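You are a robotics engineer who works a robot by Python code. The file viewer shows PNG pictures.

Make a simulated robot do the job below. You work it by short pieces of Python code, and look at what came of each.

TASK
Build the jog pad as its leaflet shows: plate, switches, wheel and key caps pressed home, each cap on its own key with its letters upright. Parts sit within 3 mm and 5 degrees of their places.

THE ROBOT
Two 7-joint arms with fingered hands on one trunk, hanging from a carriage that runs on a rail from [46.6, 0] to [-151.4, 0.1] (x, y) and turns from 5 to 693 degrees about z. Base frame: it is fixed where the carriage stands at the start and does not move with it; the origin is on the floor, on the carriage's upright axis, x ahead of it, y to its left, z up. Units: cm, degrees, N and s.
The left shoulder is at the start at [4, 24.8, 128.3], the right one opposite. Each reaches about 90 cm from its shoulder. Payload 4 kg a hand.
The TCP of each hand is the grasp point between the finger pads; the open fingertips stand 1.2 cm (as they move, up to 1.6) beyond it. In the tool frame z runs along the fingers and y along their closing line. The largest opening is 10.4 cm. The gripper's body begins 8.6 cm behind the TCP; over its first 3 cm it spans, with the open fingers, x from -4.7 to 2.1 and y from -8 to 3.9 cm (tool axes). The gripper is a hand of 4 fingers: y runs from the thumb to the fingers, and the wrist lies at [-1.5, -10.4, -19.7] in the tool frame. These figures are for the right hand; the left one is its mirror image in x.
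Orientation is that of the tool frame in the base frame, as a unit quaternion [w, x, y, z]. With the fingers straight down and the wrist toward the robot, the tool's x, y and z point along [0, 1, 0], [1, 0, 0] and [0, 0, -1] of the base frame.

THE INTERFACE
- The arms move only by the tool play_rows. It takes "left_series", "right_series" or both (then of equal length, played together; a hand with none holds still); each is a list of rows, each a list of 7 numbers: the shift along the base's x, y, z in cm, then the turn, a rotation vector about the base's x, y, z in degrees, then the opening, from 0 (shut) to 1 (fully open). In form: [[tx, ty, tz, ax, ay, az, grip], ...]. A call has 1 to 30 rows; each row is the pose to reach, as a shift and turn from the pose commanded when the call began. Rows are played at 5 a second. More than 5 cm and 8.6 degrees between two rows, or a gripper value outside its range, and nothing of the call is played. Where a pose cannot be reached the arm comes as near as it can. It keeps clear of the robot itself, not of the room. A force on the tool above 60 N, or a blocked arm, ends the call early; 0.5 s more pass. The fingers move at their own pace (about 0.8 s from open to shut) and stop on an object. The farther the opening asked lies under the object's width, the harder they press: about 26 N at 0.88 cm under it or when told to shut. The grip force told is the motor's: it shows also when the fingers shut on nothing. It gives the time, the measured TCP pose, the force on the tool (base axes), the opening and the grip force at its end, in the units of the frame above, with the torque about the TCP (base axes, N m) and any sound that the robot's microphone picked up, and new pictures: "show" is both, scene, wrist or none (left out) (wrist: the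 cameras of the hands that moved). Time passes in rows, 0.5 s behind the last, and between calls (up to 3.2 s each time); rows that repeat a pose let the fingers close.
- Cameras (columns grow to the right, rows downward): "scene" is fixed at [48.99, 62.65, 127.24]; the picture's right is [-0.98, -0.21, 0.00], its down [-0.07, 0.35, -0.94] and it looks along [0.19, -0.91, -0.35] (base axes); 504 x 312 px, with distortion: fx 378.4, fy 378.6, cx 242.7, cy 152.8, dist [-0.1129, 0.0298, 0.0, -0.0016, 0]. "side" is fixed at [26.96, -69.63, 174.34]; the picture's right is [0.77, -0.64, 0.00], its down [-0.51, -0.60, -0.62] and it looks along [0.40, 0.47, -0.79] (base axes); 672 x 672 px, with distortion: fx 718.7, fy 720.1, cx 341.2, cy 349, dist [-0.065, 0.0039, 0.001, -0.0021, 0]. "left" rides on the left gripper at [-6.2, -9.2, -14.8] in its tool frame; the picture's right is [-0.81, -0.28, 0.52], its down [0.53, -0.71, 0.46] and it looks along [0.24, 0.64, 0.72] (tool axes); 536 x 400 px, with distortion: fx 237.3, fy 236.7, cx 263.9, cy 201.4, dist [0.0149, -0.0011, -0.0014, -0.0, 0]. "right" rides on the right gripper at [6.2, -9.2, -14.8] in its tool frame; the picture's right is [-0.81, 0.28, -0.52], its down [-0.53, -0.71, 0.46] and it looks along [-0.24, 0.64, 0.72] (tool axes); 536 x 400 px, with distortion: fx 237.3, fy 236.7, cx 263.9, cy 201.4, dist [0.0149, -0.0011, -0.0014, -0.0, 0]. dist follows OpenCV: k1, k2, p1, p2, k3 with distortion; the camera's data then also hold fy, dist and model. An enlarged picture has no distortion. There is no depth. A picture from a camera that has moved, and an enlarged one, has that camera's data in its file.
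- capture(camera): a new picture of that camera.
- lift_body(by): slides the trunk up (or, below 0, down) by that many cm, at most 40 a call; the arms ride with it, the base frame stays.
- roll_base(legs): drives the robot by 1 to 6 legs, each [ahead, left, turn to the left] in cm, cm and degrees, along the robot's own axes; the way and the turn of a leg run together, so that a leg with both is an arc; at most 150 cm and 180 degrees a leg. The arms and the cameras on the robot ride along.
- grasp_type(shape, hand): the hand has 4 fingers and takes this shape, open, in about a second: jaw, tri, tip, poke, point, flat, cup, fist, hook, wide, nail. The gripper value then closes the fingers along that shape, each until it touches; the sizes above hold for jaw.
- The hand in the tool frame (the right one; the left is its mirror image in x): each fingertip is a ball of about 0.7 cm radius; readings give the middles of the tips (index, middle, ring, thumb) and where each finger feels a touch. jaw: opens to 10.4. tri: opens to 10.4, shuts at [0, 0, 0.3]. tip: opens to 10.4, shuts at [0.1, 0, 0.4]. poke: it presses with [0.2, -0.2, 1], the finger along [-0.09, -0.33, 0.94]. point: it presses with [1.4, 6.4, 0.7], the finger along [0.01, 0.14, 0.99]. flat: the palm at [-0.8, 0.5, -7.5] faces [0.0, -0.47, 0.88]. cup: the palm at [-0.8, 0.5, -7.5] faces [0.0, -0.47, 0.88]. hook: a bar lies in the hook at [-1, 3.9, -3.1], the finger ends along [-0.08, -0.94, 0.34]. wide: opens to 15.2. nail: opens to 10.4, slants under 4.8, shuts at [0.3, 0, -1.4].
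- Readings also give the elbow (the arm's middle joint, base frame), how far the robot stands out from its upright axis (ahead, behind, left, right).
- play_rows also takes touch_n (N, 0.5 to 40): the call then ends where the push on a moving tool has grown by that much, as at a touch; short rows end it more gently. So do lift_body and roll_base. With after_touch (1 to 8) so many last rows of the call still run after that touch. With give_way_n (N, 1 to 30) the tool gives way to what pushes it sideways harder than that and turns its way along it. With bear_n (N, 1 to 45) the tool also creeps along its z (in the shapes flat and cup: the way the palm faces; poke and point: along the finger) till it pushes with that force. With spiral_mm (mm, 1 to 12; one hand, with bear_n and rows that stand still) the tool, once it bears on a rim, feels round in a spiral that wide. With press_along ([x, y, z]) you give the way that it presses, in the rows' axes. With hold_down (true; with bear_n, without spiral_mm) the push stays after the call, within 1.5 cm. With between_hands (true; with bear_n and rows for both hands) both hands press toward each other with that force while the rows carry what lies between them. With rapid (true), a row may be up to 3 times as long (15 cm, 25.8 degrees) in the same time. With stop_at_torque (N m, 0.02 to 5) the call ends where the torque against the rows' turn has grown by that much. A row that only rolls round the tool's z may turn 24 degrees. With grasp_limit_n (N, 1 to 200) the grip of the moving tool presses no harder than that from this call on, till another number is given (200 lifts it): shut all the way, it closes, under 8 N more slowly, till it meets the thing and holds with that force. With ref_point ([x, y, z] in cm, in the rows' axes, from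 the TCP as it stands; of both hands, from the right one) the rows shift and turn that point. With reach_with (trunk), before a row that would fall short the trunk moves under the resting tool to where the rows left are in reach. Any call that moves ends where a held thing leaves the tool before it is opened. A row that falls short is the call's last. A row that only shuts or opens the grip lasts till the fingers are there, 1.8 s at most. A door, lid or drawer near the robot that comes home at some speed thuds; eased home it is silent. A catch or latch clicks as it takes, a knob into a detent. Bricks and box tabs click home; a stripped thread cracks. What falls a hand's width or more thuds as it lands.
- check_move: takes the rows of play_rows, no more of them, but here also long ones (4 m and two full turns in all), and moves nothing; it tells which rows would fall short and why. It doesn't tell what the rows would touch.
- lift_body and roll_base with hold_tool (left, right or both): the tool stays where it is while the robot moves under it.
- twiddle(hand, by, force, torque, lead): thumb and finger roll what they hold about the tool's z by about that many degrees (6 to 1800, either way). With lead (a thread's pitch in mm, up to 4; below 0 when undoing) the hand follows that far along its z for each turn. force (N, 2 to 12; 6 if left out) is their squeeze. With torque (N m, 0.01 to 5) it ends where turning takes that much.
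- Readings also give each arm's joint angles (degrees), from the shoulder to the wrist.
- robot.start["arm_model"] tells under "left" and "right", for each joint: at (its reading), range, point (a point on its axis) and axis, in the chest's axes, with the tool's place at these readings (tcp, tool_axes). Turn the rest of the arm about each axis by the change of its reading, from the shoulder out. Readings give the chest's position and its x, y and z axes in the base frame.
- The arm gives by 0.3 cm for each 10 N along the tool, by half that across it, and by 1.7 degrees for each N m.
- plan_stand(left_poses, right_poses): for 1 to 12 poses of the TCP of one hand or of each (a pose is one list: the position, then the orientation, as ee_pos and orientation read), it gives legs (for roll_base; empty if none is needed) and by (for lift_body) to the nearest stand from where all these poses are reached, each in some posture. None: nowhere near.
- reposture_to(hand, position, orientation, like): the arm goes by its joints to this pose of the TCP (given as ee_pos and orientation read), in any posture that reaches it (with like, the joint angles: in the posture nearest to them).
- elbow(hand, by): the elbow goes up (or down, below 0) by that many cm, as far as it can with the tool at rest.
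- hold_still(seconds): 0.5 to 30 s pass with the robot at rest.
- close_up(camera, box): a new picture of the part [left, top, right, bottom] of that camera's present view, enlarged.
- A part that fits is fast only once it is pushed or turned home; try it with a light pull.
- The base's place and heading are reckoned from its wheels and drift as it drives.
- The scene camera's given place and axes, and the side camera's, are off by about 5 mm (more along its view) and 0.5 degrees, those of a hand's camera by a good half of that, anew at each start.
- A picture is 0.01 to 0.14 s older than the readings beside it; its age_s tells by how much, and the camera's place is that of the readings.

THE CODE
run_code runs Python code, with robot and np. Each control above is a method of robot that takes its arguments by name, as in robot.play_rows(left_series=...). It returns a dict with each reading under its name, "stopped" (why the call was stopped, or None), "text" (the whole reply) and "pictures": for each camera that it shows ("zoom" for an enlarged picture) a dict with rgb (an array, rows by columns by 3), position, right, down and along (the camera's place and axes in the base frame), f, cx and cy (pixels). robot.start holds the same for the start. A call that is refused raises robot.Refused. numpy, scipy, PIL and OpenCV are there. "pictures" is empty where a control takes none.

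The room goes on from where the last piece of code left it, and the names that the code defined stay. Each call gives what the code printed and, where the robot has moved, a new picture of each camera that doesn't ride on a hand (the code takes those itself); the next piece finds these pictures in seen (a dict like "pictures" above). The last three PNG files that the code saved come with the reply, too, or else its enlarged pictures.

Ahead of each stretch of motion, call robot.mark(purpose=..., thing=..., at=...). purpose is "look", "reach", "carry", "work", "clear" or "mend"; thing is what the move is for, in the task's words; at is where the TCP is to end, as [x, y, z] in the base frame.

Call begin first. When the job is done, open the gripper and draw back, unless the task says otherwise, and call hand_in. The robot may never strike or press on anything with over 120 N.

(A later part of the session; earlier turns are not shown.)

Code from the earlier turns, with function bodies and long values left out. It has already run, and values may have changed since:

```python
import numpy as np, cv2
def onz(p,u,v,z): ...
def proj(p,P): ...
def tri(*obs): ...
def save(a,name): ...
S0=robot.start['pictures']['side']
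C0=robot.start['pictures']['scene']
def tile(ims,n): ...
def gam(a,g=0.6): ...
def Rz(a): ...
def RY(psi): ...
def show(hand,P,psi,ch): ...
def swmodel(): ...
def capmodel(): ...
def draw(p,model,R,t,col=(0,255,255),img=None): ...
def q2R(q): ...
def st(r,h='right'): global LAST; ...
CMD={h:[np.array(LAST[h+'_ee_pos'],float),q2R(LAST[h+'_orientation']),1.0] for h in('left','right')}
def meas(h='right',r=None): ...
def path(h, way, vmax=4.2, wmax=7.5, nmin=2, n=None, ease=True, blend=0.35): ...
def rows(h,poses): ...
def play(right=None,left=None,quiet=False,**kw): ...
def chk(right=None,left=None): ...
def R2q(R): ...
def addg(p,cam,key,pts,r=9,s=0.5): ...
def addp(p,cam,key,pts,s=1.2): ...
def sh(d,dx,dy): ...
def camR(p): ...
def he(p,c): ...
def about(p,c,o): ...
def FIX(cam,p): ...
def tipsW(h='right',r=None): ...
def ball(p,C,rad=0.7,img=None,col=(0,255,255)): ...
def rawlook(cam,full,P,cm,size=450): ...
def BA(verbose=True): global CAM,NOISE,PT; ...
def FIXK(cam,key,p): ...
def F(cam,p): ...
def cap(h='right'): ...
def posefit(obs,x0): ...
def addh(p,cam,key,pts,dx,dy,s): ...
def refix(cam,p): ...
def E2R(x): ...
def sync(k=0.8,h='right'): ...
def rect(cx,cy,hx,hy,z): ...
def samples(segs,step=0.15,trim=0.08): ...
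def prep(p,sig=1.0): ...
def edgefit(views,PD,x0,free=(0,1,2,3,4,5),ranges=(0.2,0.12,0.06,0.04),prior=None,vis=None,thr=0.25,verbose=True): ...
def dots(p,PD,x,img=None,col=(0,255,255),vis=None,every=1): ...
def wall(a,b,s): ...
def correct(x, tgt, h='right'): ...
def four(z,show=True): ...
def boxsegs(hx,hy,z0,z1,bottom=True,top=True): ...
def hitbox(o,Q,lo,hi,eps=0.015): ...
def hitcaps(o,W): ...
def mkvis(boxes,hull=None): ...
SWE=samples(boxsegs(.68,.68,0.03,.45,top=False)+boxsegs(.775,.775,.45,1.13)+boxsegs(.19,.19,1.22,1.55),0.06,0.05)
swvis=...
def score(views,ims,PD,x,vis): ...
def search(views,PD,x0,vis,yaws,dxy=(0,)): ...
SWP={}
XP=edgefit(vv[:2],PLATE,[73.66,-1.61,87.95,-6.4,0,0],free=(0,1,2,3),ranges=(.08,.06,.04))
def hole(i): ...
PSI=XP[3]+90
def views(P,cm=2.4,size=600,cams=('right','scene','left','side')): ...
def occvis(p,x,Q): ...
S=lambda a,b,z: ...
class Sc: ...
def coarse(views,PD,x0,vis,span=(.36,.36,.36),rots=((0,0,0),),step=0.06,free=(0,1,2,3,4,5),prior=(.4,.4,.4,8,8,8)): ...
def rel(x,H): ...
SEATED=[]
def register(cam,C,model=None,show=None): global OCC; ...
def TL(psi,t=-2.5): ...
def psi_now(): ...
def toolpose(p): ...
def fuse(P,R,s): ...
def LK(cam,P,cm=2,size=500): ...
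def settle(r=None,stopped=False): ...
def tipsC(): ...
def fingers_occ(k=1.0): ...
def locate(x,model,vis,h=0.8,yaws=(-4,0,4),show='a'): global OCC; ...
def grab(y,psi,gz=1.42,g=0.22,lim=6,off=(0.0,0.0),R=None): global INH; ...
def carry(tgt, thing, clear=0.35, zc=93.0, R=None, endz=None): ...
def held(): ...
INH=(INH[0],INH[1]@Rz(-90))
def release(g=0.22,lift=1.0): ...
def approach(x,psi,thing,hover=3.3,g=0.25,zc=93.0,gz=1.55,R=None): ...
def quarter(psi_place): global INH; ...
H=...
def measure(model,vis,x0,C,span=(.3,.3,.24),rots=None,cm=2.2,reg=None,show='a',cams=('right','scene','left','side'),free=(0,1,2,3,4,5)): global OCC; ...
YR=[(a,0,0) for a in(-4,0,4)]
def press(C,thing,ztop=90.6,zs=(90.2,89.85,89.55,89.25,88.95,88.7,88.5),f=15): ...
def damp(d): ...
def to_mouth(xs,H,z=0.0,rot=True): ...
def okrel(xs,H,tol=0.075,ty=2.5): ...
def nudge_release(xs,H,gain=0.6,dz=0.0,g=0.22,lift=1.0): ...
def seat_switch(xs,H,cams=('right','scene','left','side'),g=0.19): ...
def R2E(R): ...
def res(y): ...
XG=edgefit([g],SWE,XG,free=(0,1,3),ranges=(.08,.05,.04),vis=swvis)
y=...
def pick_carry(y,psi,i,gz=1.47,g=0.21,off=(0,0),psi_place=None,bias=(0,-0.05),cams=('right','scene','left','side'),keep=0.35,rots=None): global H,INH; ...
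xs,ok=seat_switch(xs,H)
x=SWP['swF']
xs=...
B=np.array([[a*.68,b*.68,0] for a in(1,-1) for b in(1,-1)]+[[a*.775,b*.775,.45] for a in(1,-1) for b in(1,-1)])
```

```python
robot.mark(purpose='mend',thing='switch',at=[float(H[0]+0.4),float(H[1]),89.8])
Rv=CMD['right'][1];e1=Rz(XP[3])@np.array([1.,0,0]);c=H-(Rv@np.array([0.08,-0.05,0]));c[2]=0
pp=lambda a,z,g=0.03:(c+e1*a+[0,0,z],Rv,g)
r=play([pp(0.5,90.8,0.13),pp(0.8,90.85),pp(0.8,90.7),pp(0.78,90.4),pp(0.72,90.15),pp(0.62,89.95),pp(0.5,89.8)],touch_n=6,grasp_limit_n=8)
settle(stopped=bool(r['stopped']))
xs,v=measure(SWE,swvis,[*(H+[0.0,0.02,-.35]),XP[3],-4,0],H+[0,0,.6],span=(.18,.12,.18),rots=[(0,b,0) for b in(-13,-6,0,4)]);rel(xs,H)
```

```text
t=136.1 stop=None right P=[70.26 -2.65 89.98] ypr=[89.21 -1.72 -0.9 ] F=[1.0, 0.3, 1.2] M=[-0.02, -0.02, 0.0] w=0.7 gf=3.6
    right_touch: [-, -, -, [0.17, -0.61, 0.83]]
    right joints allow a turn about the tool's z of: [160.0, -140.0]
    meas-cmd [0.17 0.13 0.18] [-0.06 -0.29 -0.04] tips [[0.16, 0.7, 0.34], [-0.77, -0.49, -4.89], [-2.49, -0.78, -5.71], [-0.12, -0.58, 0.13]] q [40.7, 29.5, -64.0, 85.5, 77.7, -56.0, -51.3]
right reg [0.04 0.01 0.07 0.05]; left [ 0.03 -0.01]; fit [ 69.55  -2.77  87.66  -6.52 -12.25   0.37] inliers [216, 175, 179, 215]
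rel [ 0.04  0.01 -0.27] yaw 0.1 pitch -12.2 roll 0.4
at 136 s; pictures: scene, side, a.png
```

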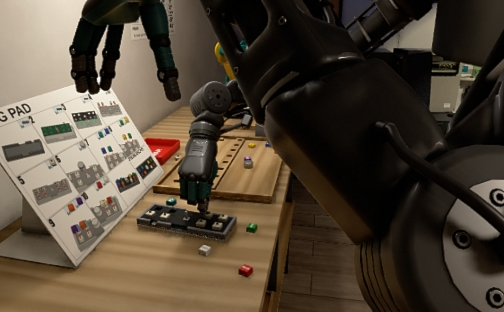

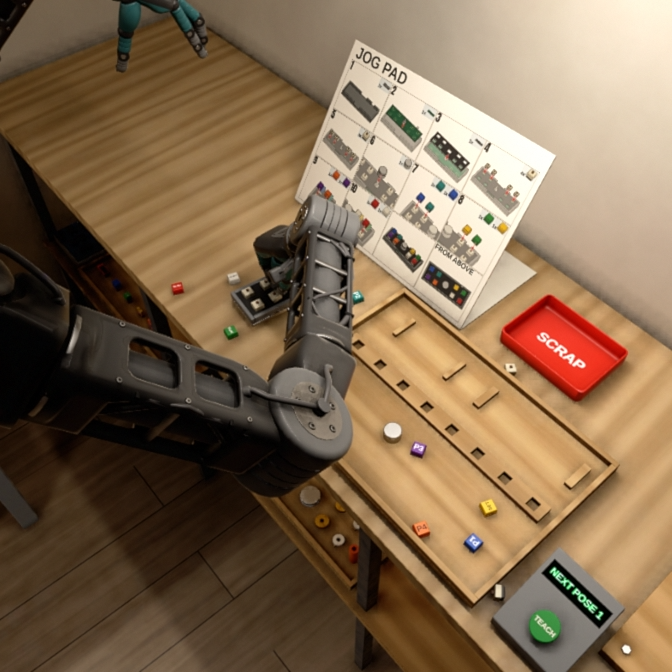

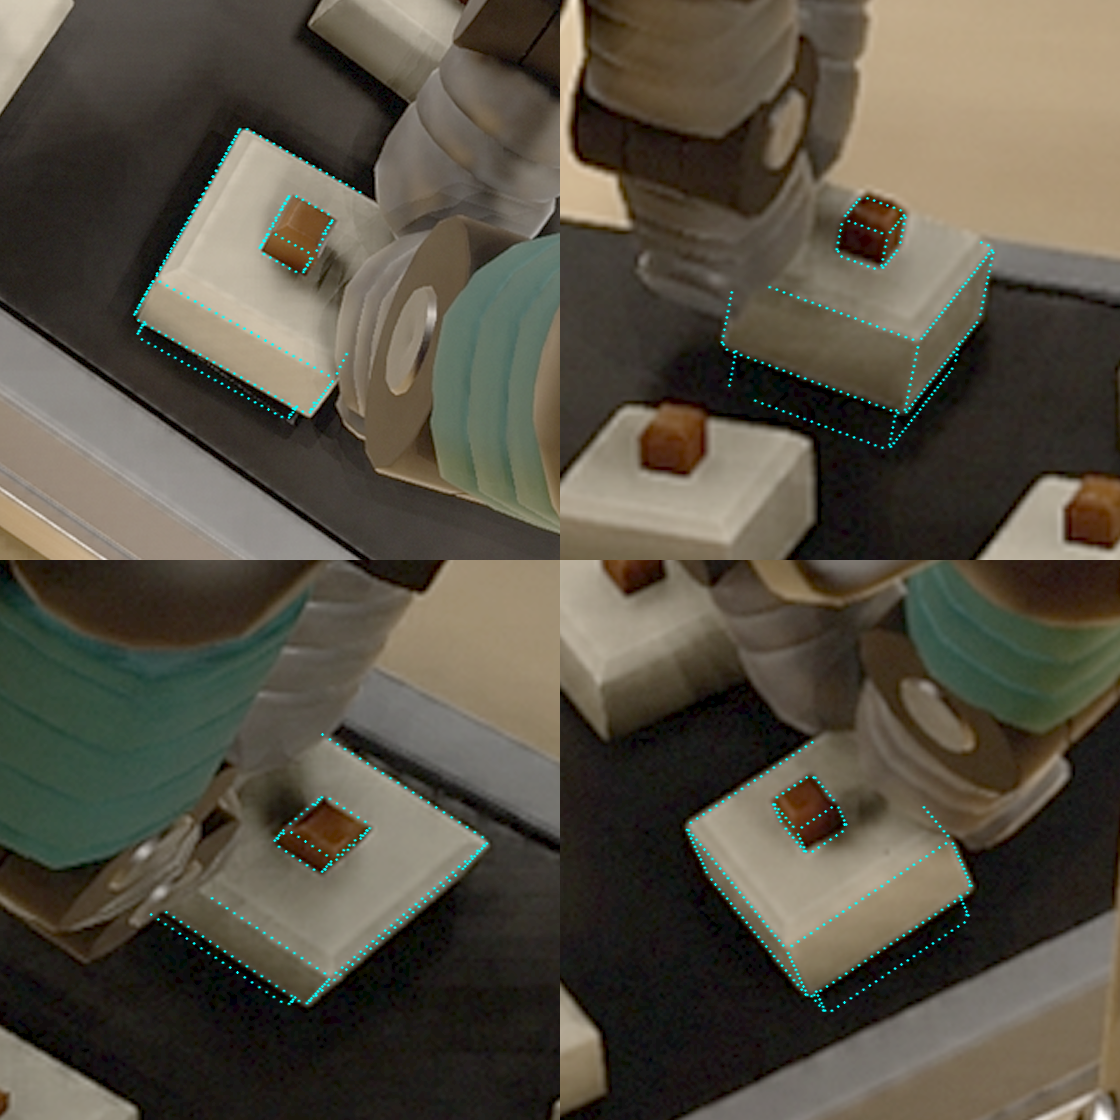

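```python
robot.mark(purpose='work',thing='switch',at=[float(H[0]+0.3),float(H[1]),89.4])
r=play([pp(0.45,89.65),pp(0.38,89.45),pp(0.33,89.2),pp(0.3,88.95),pp(0.3,88.7),pp(0.3,88.45)],touch_n=15)
settle(stopped=True)
xs,v=measure(SWE,swvis,[*(H+[0.0,0.02,-.42]),XP[3],0,0],H+[0,0,.6],span=(.12,.12,.12),rots=[(0,b,0) for b in(-8,-4,0,4)]);rel(xs,H)
```

```text
t=138.0 stop=stopped in row 6 (right hand): the force on the tool changed by as much as was asked; the commanded pose now lies on the row's line, as far along as the tool got right P=[70.2  -2.59 89.72] ypr=[88.99 -2.18 -0.9 ] F=[1.9, 0.0, 3.0] M=[0.04, 0.0, 0.05] w=0.48 gf=7.6
    right joints allow a turn about the tool's z of: [150.0, -140.0]
    heard: snap
    stopped in row 6 (right hand): the force on the tool changed by as much as was asked; the commanded pose now lies on the row's line, as far along as the tool got
    meas-cmd [0.31 0.17 1.27] [ 0.4  -0.29 -0.27] tips [[0.2, 0.47, 0.19], [-0.79, -0.18, -5.98], [-2.59, -0.38, -6.46], [-0.23, -0.65, 0.18]] q [40.3, 29.2, -63.7, 84.9, 77.9, -55.6, -51.9]
right reg [ 0.01 -0.03 -0.08  0.01]; left [ 0.02 -0.01]; fit [69.51 -2.76 87.49 -7.05 -0.1   0.16] inliers [238, 188, 197, 203]
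rel [ 0.    0.01 -0.44] yaw -0.4 pitch -0.1 roll 0.2
at 138 s; pictures: scene, side, a.png
```

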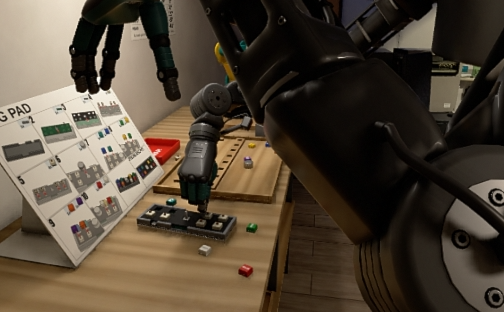

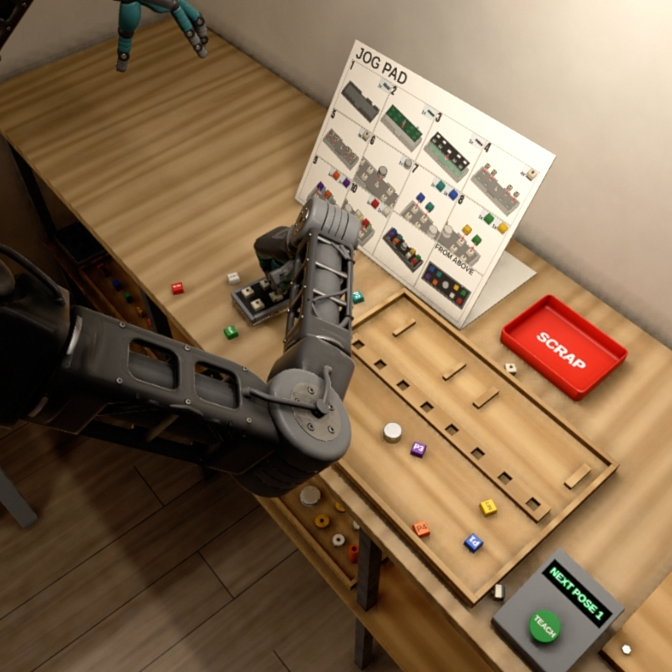

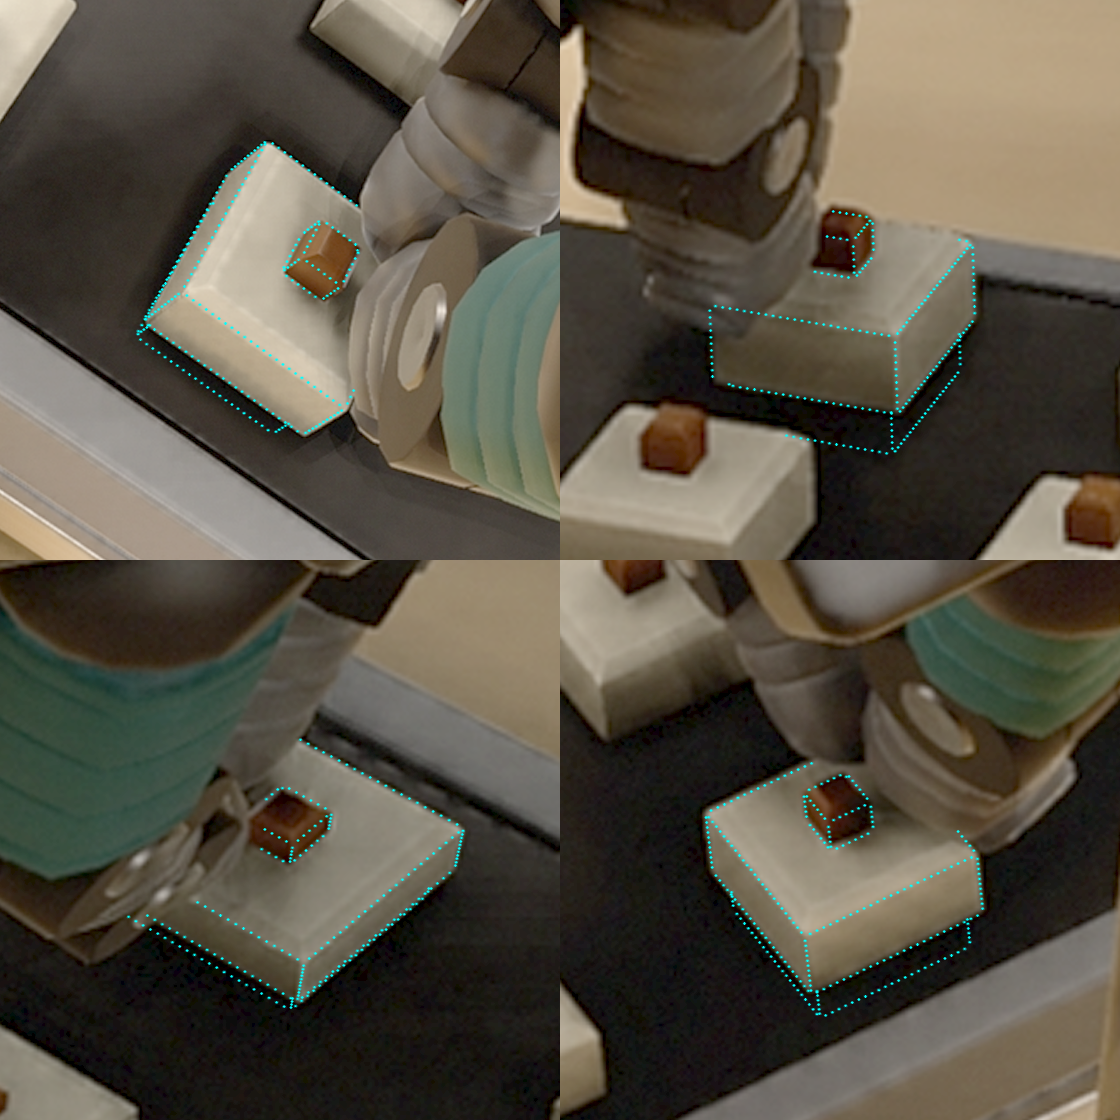

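```python
SEATED.append((xs.copy(),0.9))
S_,C_=FIX('side',S0),FIX('scene',C0)
TR=tri((S_,555,155),(C_,104,76));BR=tri((S_,462,328),(C_,164,174));BL=tri((S_,295,199),(C_,75,267));print(TR,BR,BL)
nl=np.cross(TR[0]-BR[0],BL[0]-BR[0]);nl/=np.linalg.norm(nl);nl*=-np.sign(nl[0])
x=SWP['swF'];P0=CMD['right'][0];Rf=TL(-63)
ps=path('right',[(P0+[0,0,1.5],None,None),(P0+[0.3,-1.5,3.5],TL(80),0.1),(np.array([77,-27,96]),TL(5),0.22),(x[:3]+[-1,0,6.5],Rf,0.24),(x[:3]+[0.1,0,3.6],Rf,0.24)],wmax=8.2)
pts=np.array([[6.2,-9.2,-14.8],[0,3,-4],[2.4,3,-9],[-4.7,3,-9],[-1.5,-10.4,-19.7],[0,2,0]])
print(len(ps),'min distance to leaflet plane',np.min([((pts@R.T+P-BR[0])@nl) for P,R,g in ps],0))
c=chk(ps)
```

```text
(array([103.13, -25.64, 112.46]), [0.11, 0.11]) (array([ 88.69, -25.86,  86.2 ]), [0.18, 0.18]) (array([88.  , 16.03, 86.32]), [0.09, 0.09])
22 min distance to leaflet plane [ 7.91  2.99  3.59  9.19 16.85  1.36]
every row is in reach
right fingertips at the last pose, as now bent (base frame): [[88.6, -36.8, 89.3], [87.2, -36.4, 95.3], [85.6, -37.0, 95.9], [87.7, -36.0, 89.2]]
at 138 s; pictures: scene, side
```

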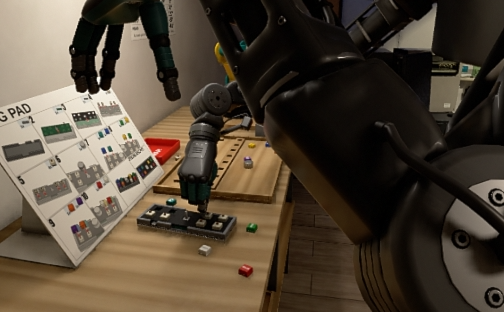

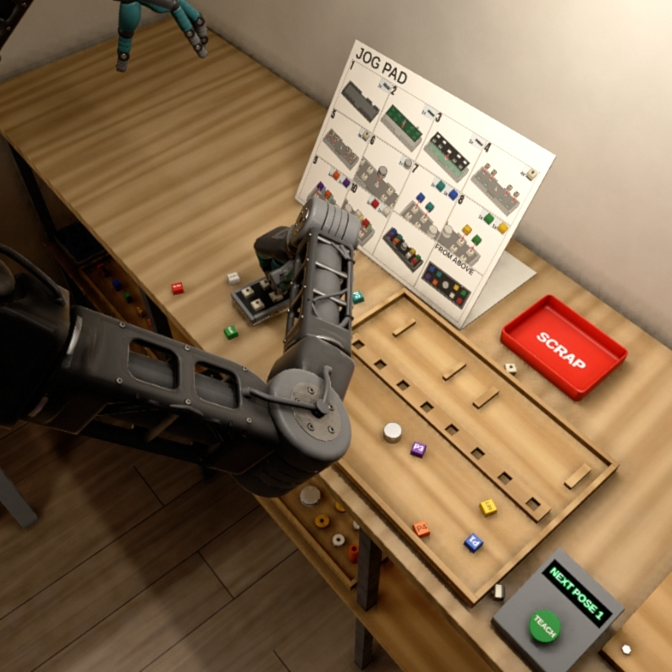

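```python
robot.mark(purpose='reach',thing='switch',at=[88.3,-36.45,87.45])
r=play(ps);settle();y=locate(x,SWE,swvis)
```

```text
t=142.9 stop=None right P=[ 88.26 -36.42  89.43] ypr=[-62.71  -2.28   0.15] F=[0.2, 0.1, 0.6] M=[-0.06, 0.0, -0.03] w=2.6 gf=0.0
    right joints allow a turn about the tool's z of: [30.0, -120.0]
    meas-cmd [-0.09  0.03 -0.13] [ 0.27 -0.04  0.3 ] tips [[-0.05, 1.83, 0.43], [-0.92, -0.24, -4.67], [-2.56, -0.68, -5.61], [0.06, -1.96, 0.09]] q [40.0, 21.9, -37.1, 57.4, -1.0, -78.6, 84.9]
fit [ 88.26 -36.54  85.96 -39.53   0.     0.  ] inliers [204]
seen - map [ 0.   -0.09  0.    0.68] cmd [ 88.3  -36.42  89.45]
at 143 s; pictures: scene, side, a.png
```

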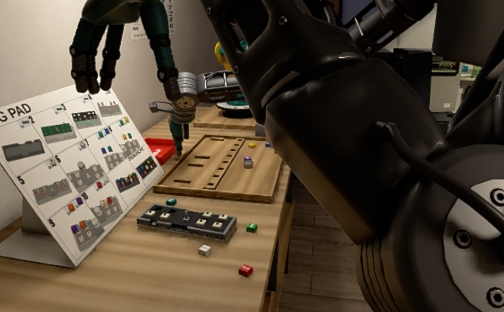

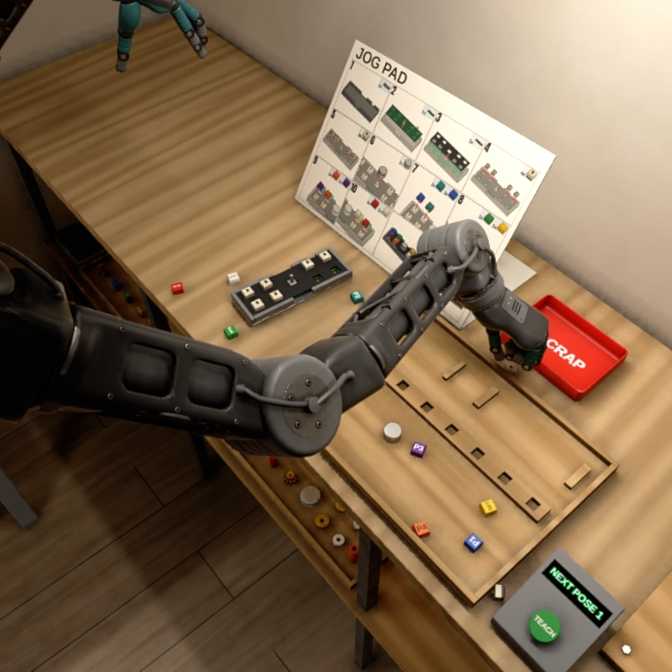

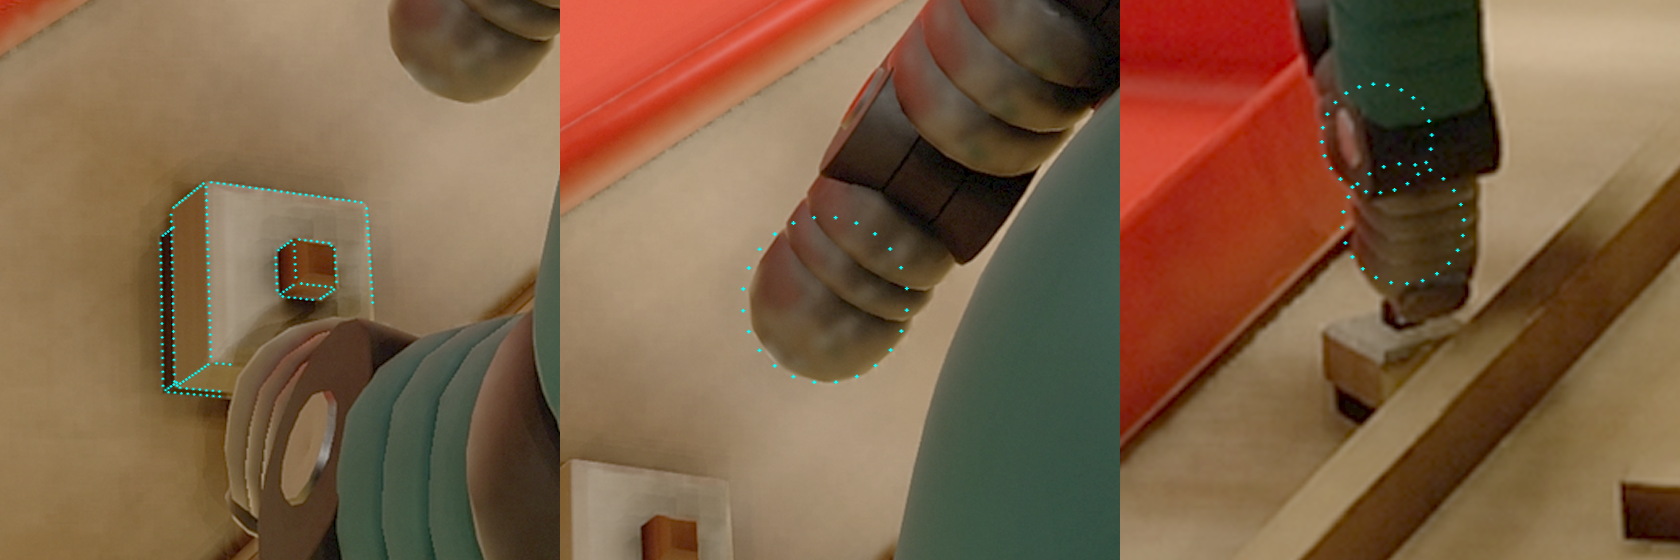

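```python
Pg=y[:3]+[0,0,1.47];o=np.array([0.24,-0.03,0])
r=play([(Pg+o+[0,0,z],Rf,g) for z,g in((1.5,0.22),(0.9,0.21),(0.35,0.21),(0,0.21))]+[(Pg+o*0.5,Rf,0.17),(Pg+o*0.25,Rf,0.13),(Pg+o*0.25,Rf,0.0)],grasp_limit_n=6)
OCC=fingers_occ(1.0);v=[LK('right',y[:3]+[0,0,.9],2.4,600)]
y3=coarse(v,SWE,y+[0,0,0,-10,0,0],swvis,(.3,.3,0),[(a,0,0) for a in(-12,-8,-4,0,4,8)],free=(0,1,3));y3=edgefit(v,SWE,y3,free=(0,1,3),ranges=(.05,.035),vis=swvis)
save(dots(v[0],SWE,y3,vis=swvis),'a')
P,R,_=CMD['right'];INH=(R.T@(y3[:3]-P),R.T@E2R(y3));print(INH[0])
```

```text
t=145.2 stop=None right P=[ 88.23 -36.54  87.56] ypr=[-63.15  -2.7   -0.05] F=[1.0, -0.2, -1.3] M=[0.01, -0.02, -0.04] w=1.48 gf=3.2
    right_touch: [[-0.04, 0.8, 0.4], -, -, [-0.27, -1.38, -0.12]]
    right joints allow a turn about the tool's z of: [30.0, -120.0]
    meas-cmd [-0.09  0.01  0.13] [-0.2  -0.04 -0.15] tips [[-0.01, 1.44, 0.39], [-0.8, -0.39, -5.42], [-2.49, -0.49, -6.08], [0.19, -1.38, 0.32]] q [40.3, 20.3, -37.6, 53.1, -2.5, -75.9, 86.4]
fit [ 88.33 -36.58  85.96 -57.13   0.     0.  ] inliers [145]
[-0.   -0.03  1.47]
at 145 s; pictures: scene, side, a.png
```

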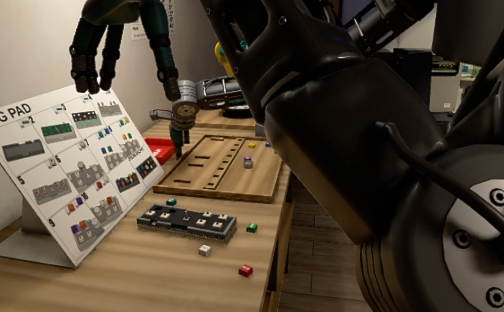

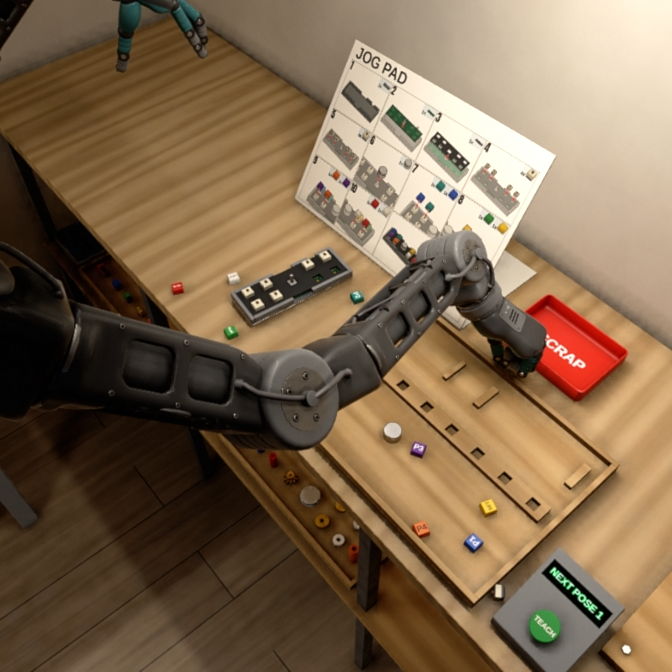

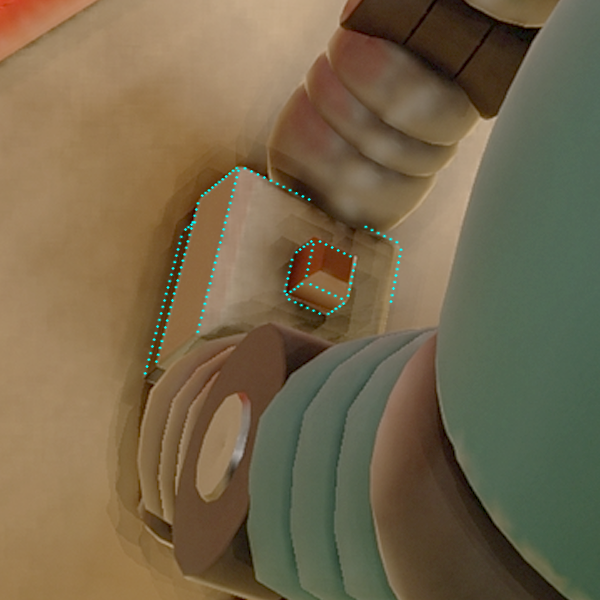

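```python
quarter(XP[3]);H=hole(7)
Rt=Rz(XP[3])@INH[1].T;Pt=H-Rt@INH[0]+[0,0,0.5]
robot.mark(purpose='carry',thing='switch',at=[float(v) for v in Pt-[0,0,.5]])
P0=CMD['right'][0]
ps=[(P0+[0.12,0,0.4],Rf,0.0)]+path('right',[(P0+[0.15,0,2.2],None,None),(P0+[-2,1,5.5],None,None),(np.array([81,-22,94]),TL(-30),None),(Pt+[0,-2,3.2],Rt,None),(Pt+[0,0,1.6],Rt,None),(Pt,Rt,None)],vmax=3.8)[1:]
c=chk(ps)
if 'every row' in c['text']:
    r=play(ps);settle()
    xs,v=measure(SWE,swvis,held(),H+[0,0,1]);rel(xs,H);print('below TCP',CMD['right'][0][2]-xs[2])
```

```text
every row is in reach
right fingertips at the last pose, as now bent (base frame): [[82.0, -4.4, 89.6], [79.8, -4.7, 95.3], [79.2, -6.3, 96.0], [79.3, -3.7, 89.5]]
t=148.3 stop=None right P=[80.67 -4.13 89.82] ypr=[-12.59  -2.47  -0.22] F=[0.6, -0.1, -0.5] M=[0.0, -0.05, -0.01] w=1.6 gf=2.9
    right_touch: [[-0.03, 0.82, 0.49], -, -, [0.07, -0.69, 0.27]]
    right joints allow a turn about the tool's z of: [80.0, -130.0]
    meas-cmd [-0.1  -0.05 -0.08] [-0.21  0.08 -0.07] tips [[0.14, 1.44, 0.35], [-0.8, -0.39, -5.42], [-2.49, -0.49, -6.08], [0.19, -1.38, 0.32]] q [33.5, 11.9, -55.4, 80.2, -2.3, -74.3, 66.8]
right reg [ 0.06  0.1   0.11 -0.1 ]; left [0.02 0.  ]; fit [80.83 -4.09 88.29 -7.45  2.83  0.04] inliers [127, 159, 94, 190]
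rel [0.02 0.   0.36] yaw -0.8 pitch 2.8 roll 0.0
below TCP 1.654202265277391
at 148 s; pictures: scene, side, a.png
```

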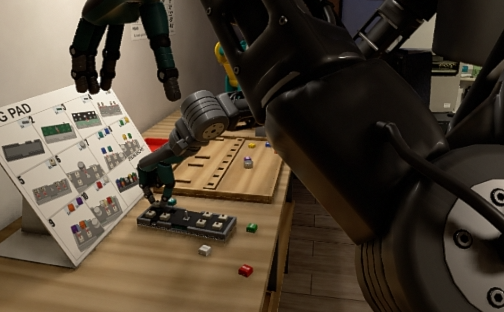

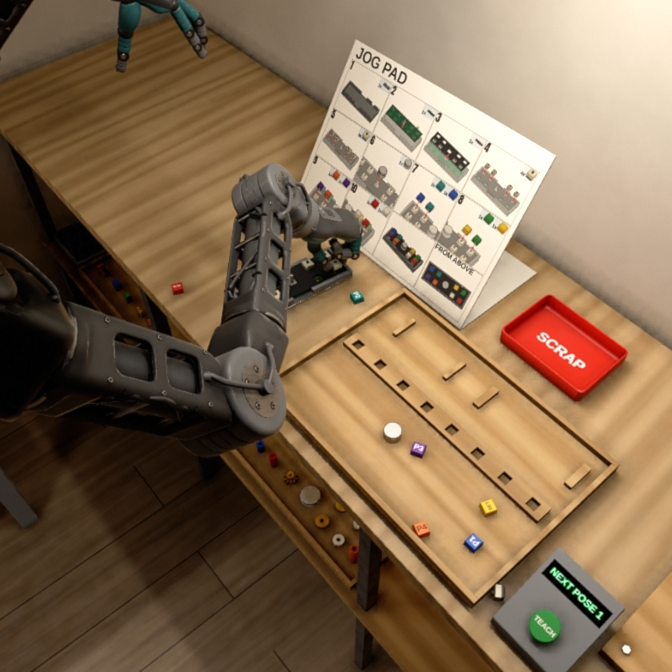

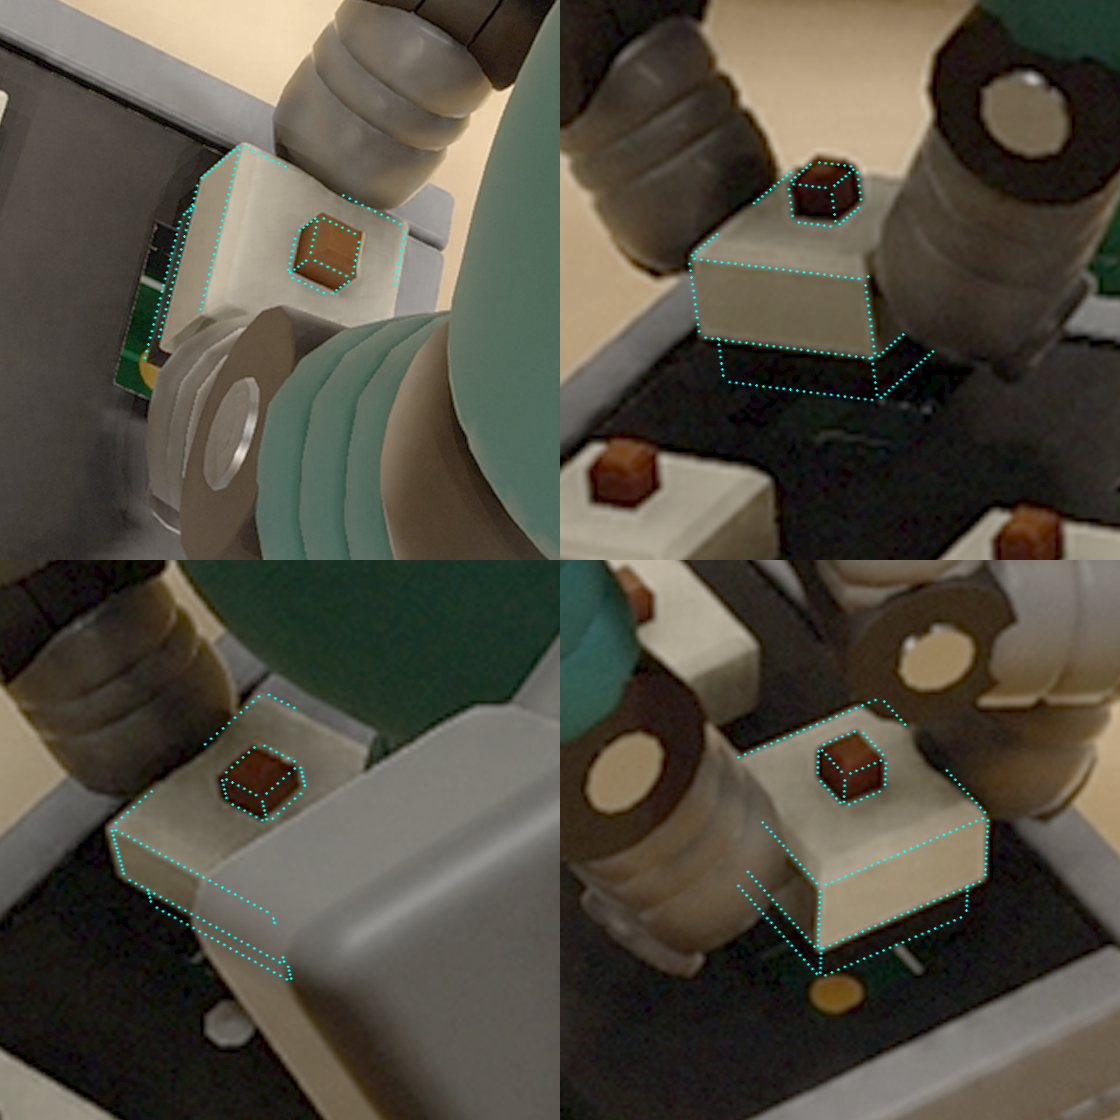

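```python
import inspect
robot.mark(purpose='carry',thing='switch',at=[float(H[0]),float(H[1]),89.55])
tg=to_mouth(xs,H,-0.06,rot=True)
xs,v=measure(SWE,swvis,tg,H+[0,0,.7],span=(.18,.18,.18),rots=YR,show='b');rel(xs,H)
print(okrel(xs,H,0.065),okrel(xs,H,0.09))
```

```text
t=149.3 stop=None right P=[80.64 -4.   89.47] ypr=[-11.96  -5.18   0.38] F=[-0.2, 0.0, 0.2] M=[0.02, -0.04, -0.01] w=1.6 gf=2.5
    right_touch: [[-0.04, 0.75, 0.41], -, -, [0.14, -0.71, 0.32]]
    right joints allow a turn about the tool's z of: [90.0, -140.0]
    meas-cmd [-0.06 -0.01 -0.05] [ 0.27  0.11 -0.15] tips [[0.14, 1.44, 0.35], [-0.8, -0.39, -5.42], [-2.49, -0.49, -6.08], [0.19, -1.38, 0.32]] q [33.2, 13.1, -57.5, 81.1, -4.5, -72.4, 69.5]
right reg [-0.01  0.09  0.01 -0.18]; left [ 0.03 -0.01]; fit [80.79 -4.02 87.9  -6.87  0.38 -0.31] inliers [110, 153, 127, 188]
rel [-0.02  0.07 -0.03] yaw -0.2 pitch 0.4 roll -0.3
True True
at 149 s; pictures: scene, side, b.png
```

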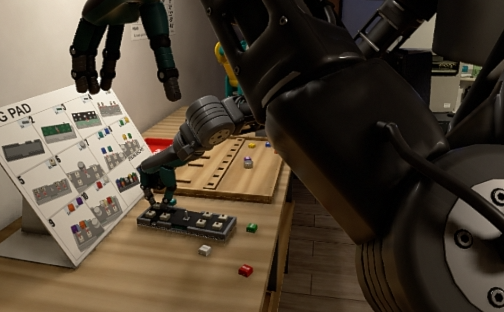

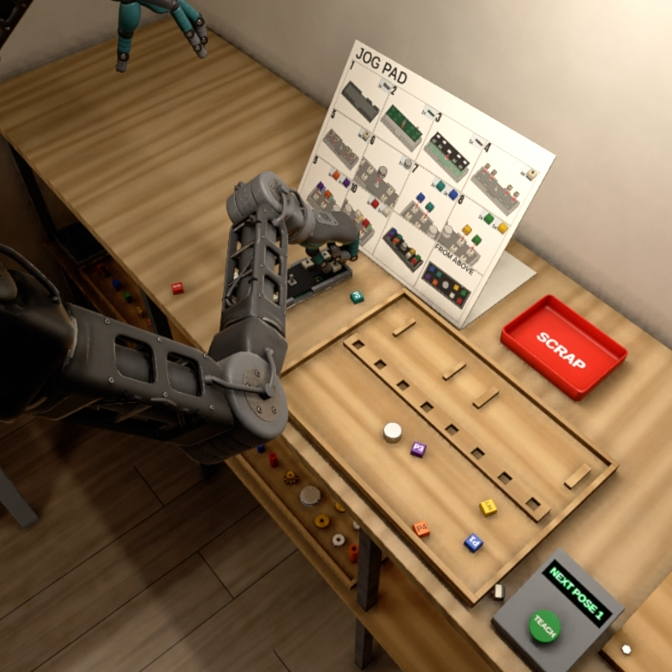

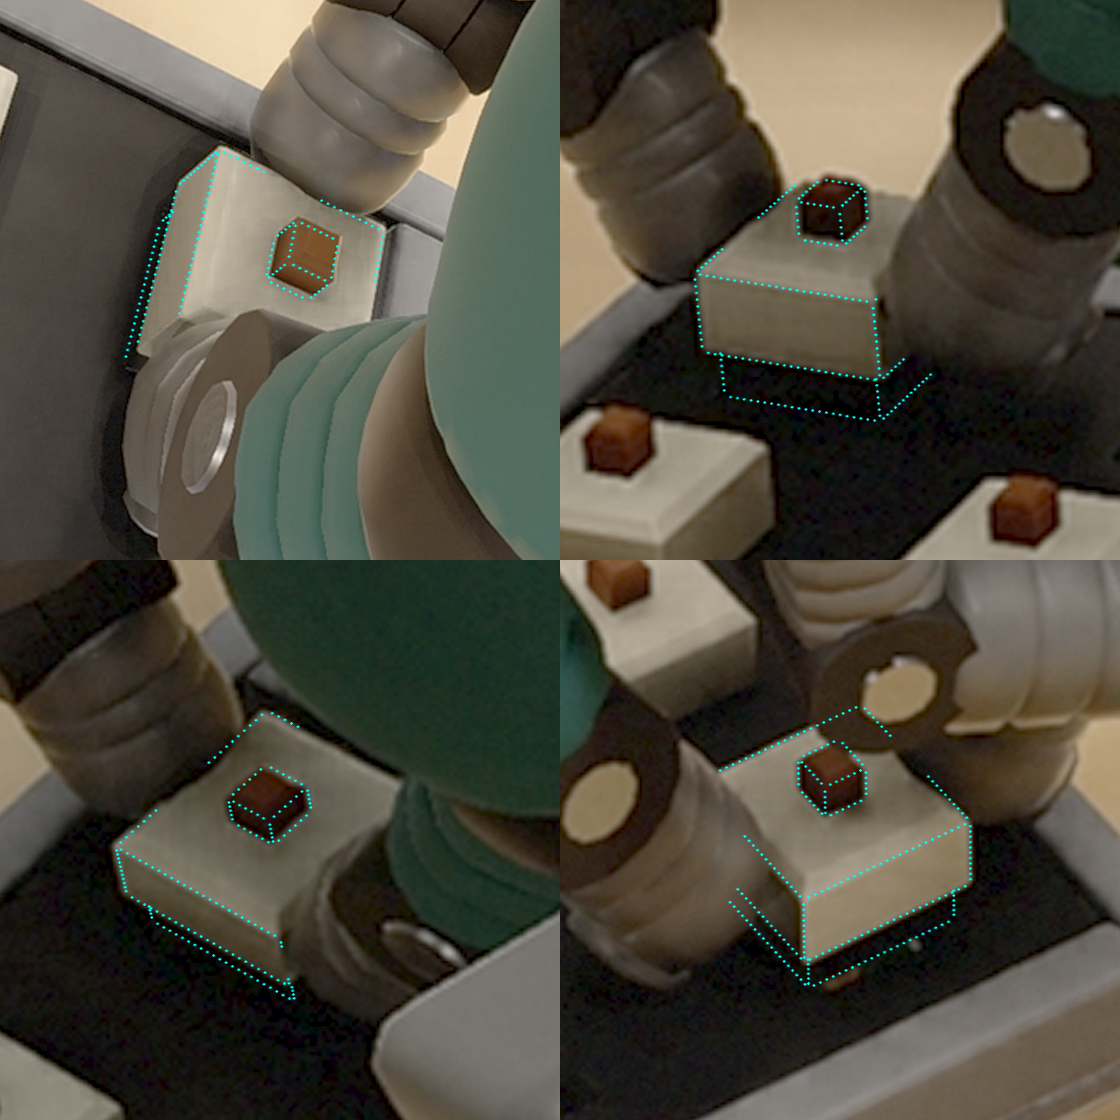

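```python
release(0.19)
xs,v=measure(SWE,swvis,[*(H+[0,0,-.3]),XP[3],0,0],H+[0,0,.6],span=(.12,.12,.3),rots=[(0,0,0)]);rel(xs,H)
if xs[2]-H[2]<-0.35:
    r=press(xs,'switch');SEATED.append((xs.copy(),0.9));print('snap' in r['text'])
```

```text
t=150.7 stop=None right P=[80.58 -4.07 90.52] ypr=[-11.96  -5.18   0.38] F=[0.1, -0.3, 0.3] M=[0.01, -0.04, 0.0] w=2.18 gf=0.0
    right joints allow a turn about the tool's z of: [90.0, -140.0]
    meas-cmd [-0.1  -0.15 -0.01] [ 0.27  0.11 -0.15] tips [[0.02, 1.71, 0.37], [-0.73, -0.33, -5.0], [-2.46, -0.71, -5.69], [0.03, -1.83, 0.21]] q [33.3, 13.4, -57.0, 82.6, -4.1, -73.7, 68.8]
right reg [-0.01 -0.02  0.02 -0.27]; left [ 0.03 -0.  ]; fit [80.87 -4.08 87.48 -7.37 -1.5   0.16] inliers [181, 211, 190, 246]
rel [ 0.06  0.02 -0.45] yaw -0.7 pitch -1.5 roll 0.2
t=153.6 stop=stopped in row 9 (right hand): the force on the tool changed by as much as was asked; the commanded pose now lies on the row's line, as far along as the tool got right P=[80.82 -4.06 89.81] ypr=[-11.97  -5.09   0.45] F=[-2.2, -0.1, 4.5] M=[-0.03, 0.05, 0.0] w=0.49 gf=4.7
    right_touch: [[0.13, -0.02, 0.59], -, -, [0.01, -0.68, 0.94]]
    right joints allow a turn about the tool's z of: [90.0, -140.0]
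    heard: snap
    stopped in row 9 (right hand): the force on the tool changed by as much as was asked; the commanded pose now lies on the row's line, as far along as the tool got
    meas-cmd [-0.09  0.08  1.31] [ 0.36  0.18 -0.15] tips [[0.23, 0.36, 0.2], [-0.83, -0.38, -5.12], [-2.47, -0.68, -5.73], [-0.13, -0.73, 0.21]] q [33.1, 12.9, -56.8, 81.3, -4.4, -72.7, 68.7]
True
at 154 s; pictures: scene, side, a.png
```

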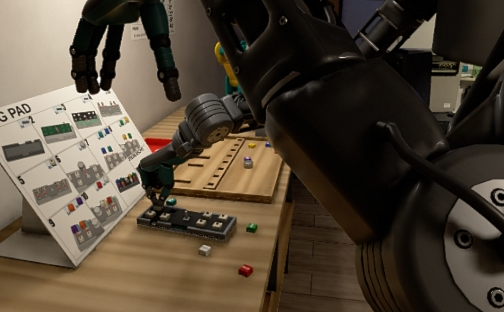

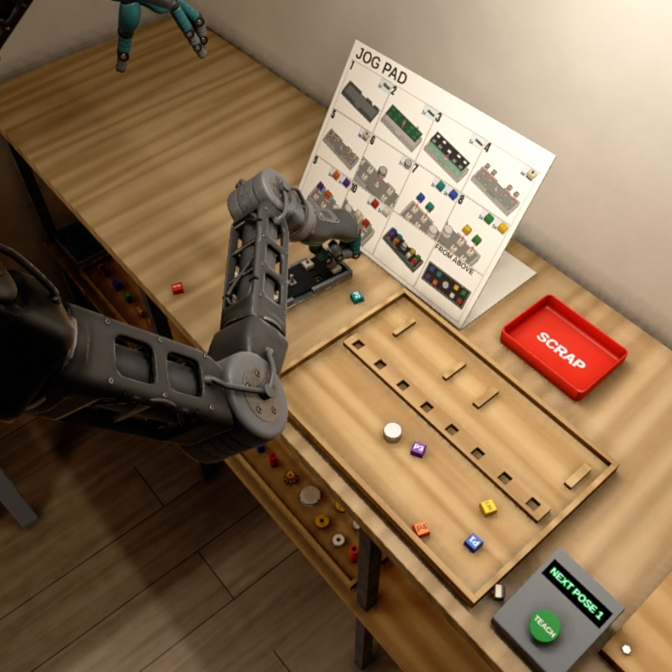

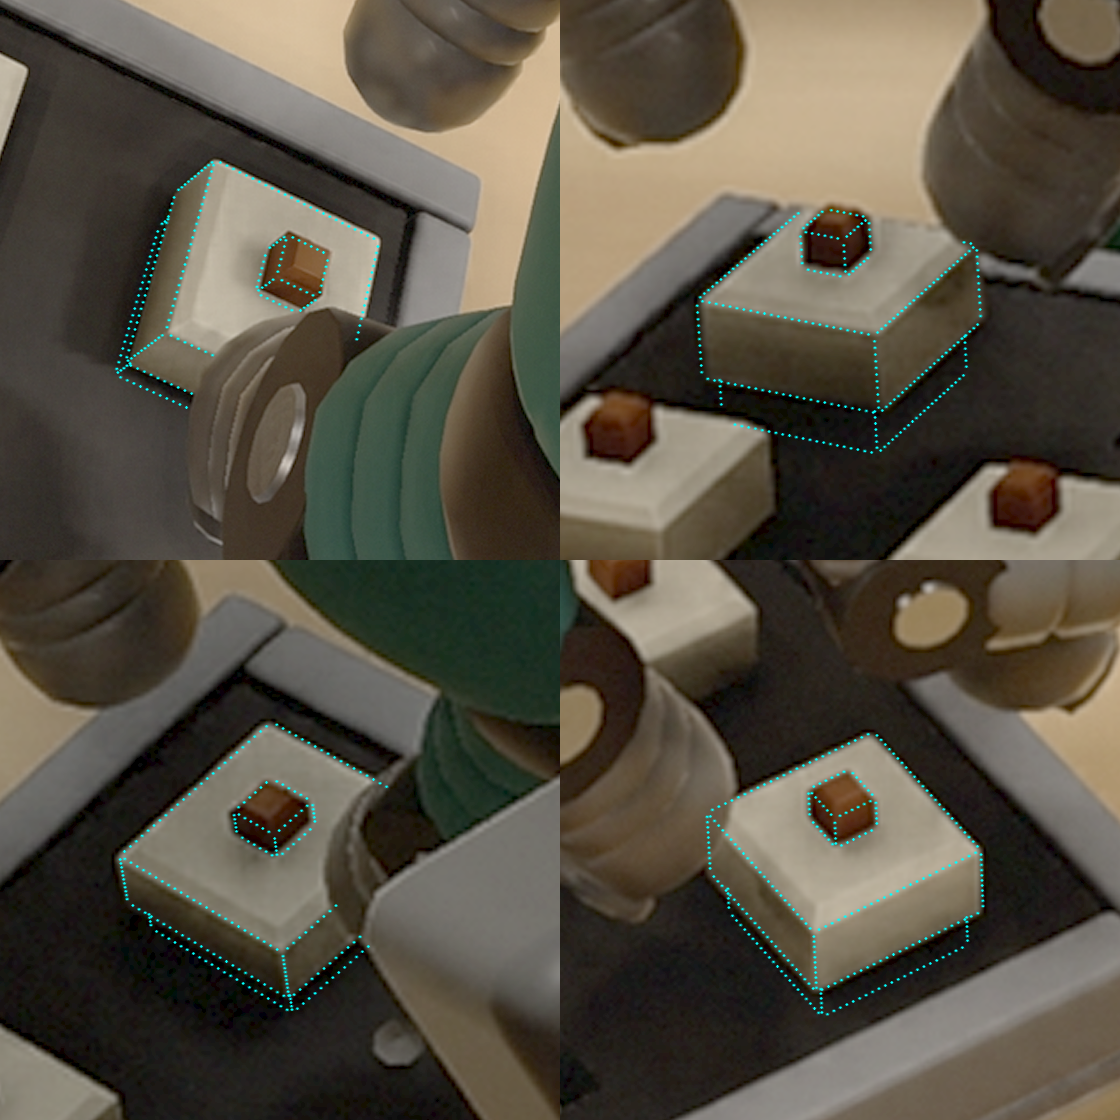

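```python
OCC=[]
p=LK('side',[61.4,-58.4,86.9],5,800);q=LK('side',[61.4,-58.4,86.9],2.0,800)
save(tile([gam(p['rgb'],.7),dots(q,SWE,XG,vis=swvis)],2),'a')
print(XG); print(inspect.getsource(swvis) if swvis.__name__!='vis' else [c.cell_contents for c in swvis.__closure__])
print(np.unique(np.round(np.abs(SWE[0]).max(0),2)), np.unique(np.round(SWE[0][:,2],2)))
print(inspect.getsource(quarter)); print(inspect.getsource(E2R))
```

```text
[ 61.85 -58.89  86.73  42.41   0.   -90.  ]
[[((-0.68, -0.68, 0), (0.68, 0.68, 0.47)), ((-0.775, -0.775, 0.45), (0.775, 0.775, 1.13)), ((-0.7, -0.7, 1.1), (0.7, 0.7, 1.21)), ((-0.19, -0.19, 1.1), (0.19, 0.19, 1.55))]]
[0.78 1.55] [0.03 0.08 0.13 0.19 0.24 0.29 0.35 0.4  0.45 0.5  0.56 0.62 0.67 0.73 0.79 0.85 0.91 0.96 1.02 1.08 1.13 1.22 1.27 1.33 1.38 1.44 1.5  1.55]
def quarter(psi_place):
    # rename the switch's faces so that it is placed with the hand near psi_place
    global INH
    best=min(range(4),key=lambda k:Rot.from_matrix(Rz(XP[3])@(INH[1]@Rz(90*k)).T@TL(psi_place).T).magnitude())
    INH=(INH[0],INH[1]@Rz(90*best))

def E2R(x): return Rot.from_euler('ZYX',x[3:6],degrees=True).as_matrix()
at 154 s; pictures: a.png
```

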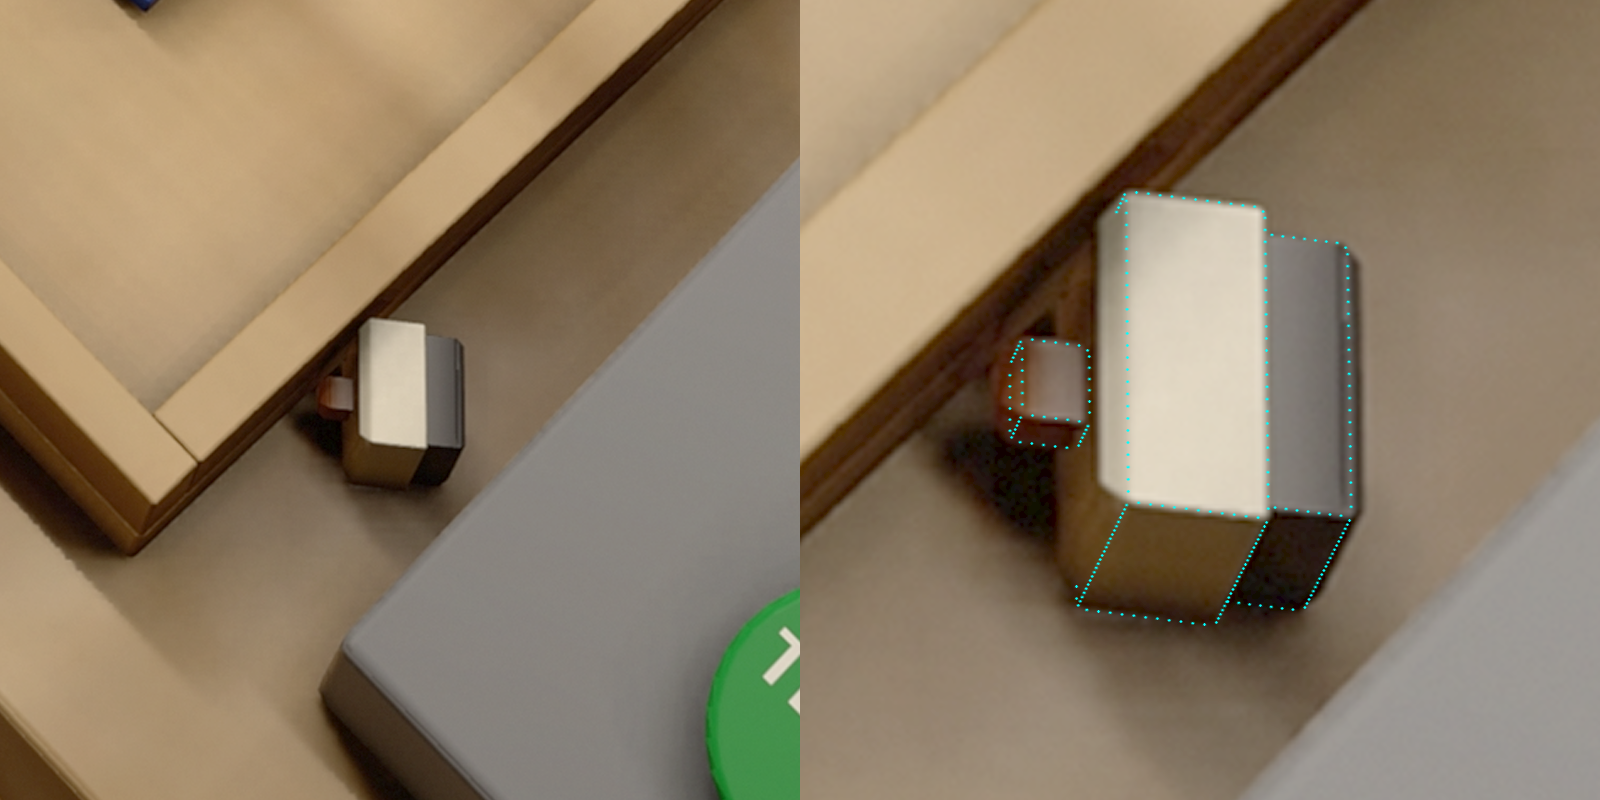

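```python
P0,R0_,_=CMD['right'];C=P0+R0_@np.array([-1.5,0,-4.5])
v=views(C,8,800,('scene','left','side'))+[LK('right',C,8,800)]
ims=[]
for p in v:
    im=gam(p['rgb'],.45).copy()
    for t,c in zip(tipsC(),[(255,0,0),(0,255,0),(0,128,255),(255,255,0)]):
        u=proj(p,t[None])[0];cv2.circle(im,(int(u[0]),int(u[1])),4,c,-1)
    ims.append(im)
VH=v;save(tile(ims,2),'a')
```

```text
at 154 s; pictures: a.png
```

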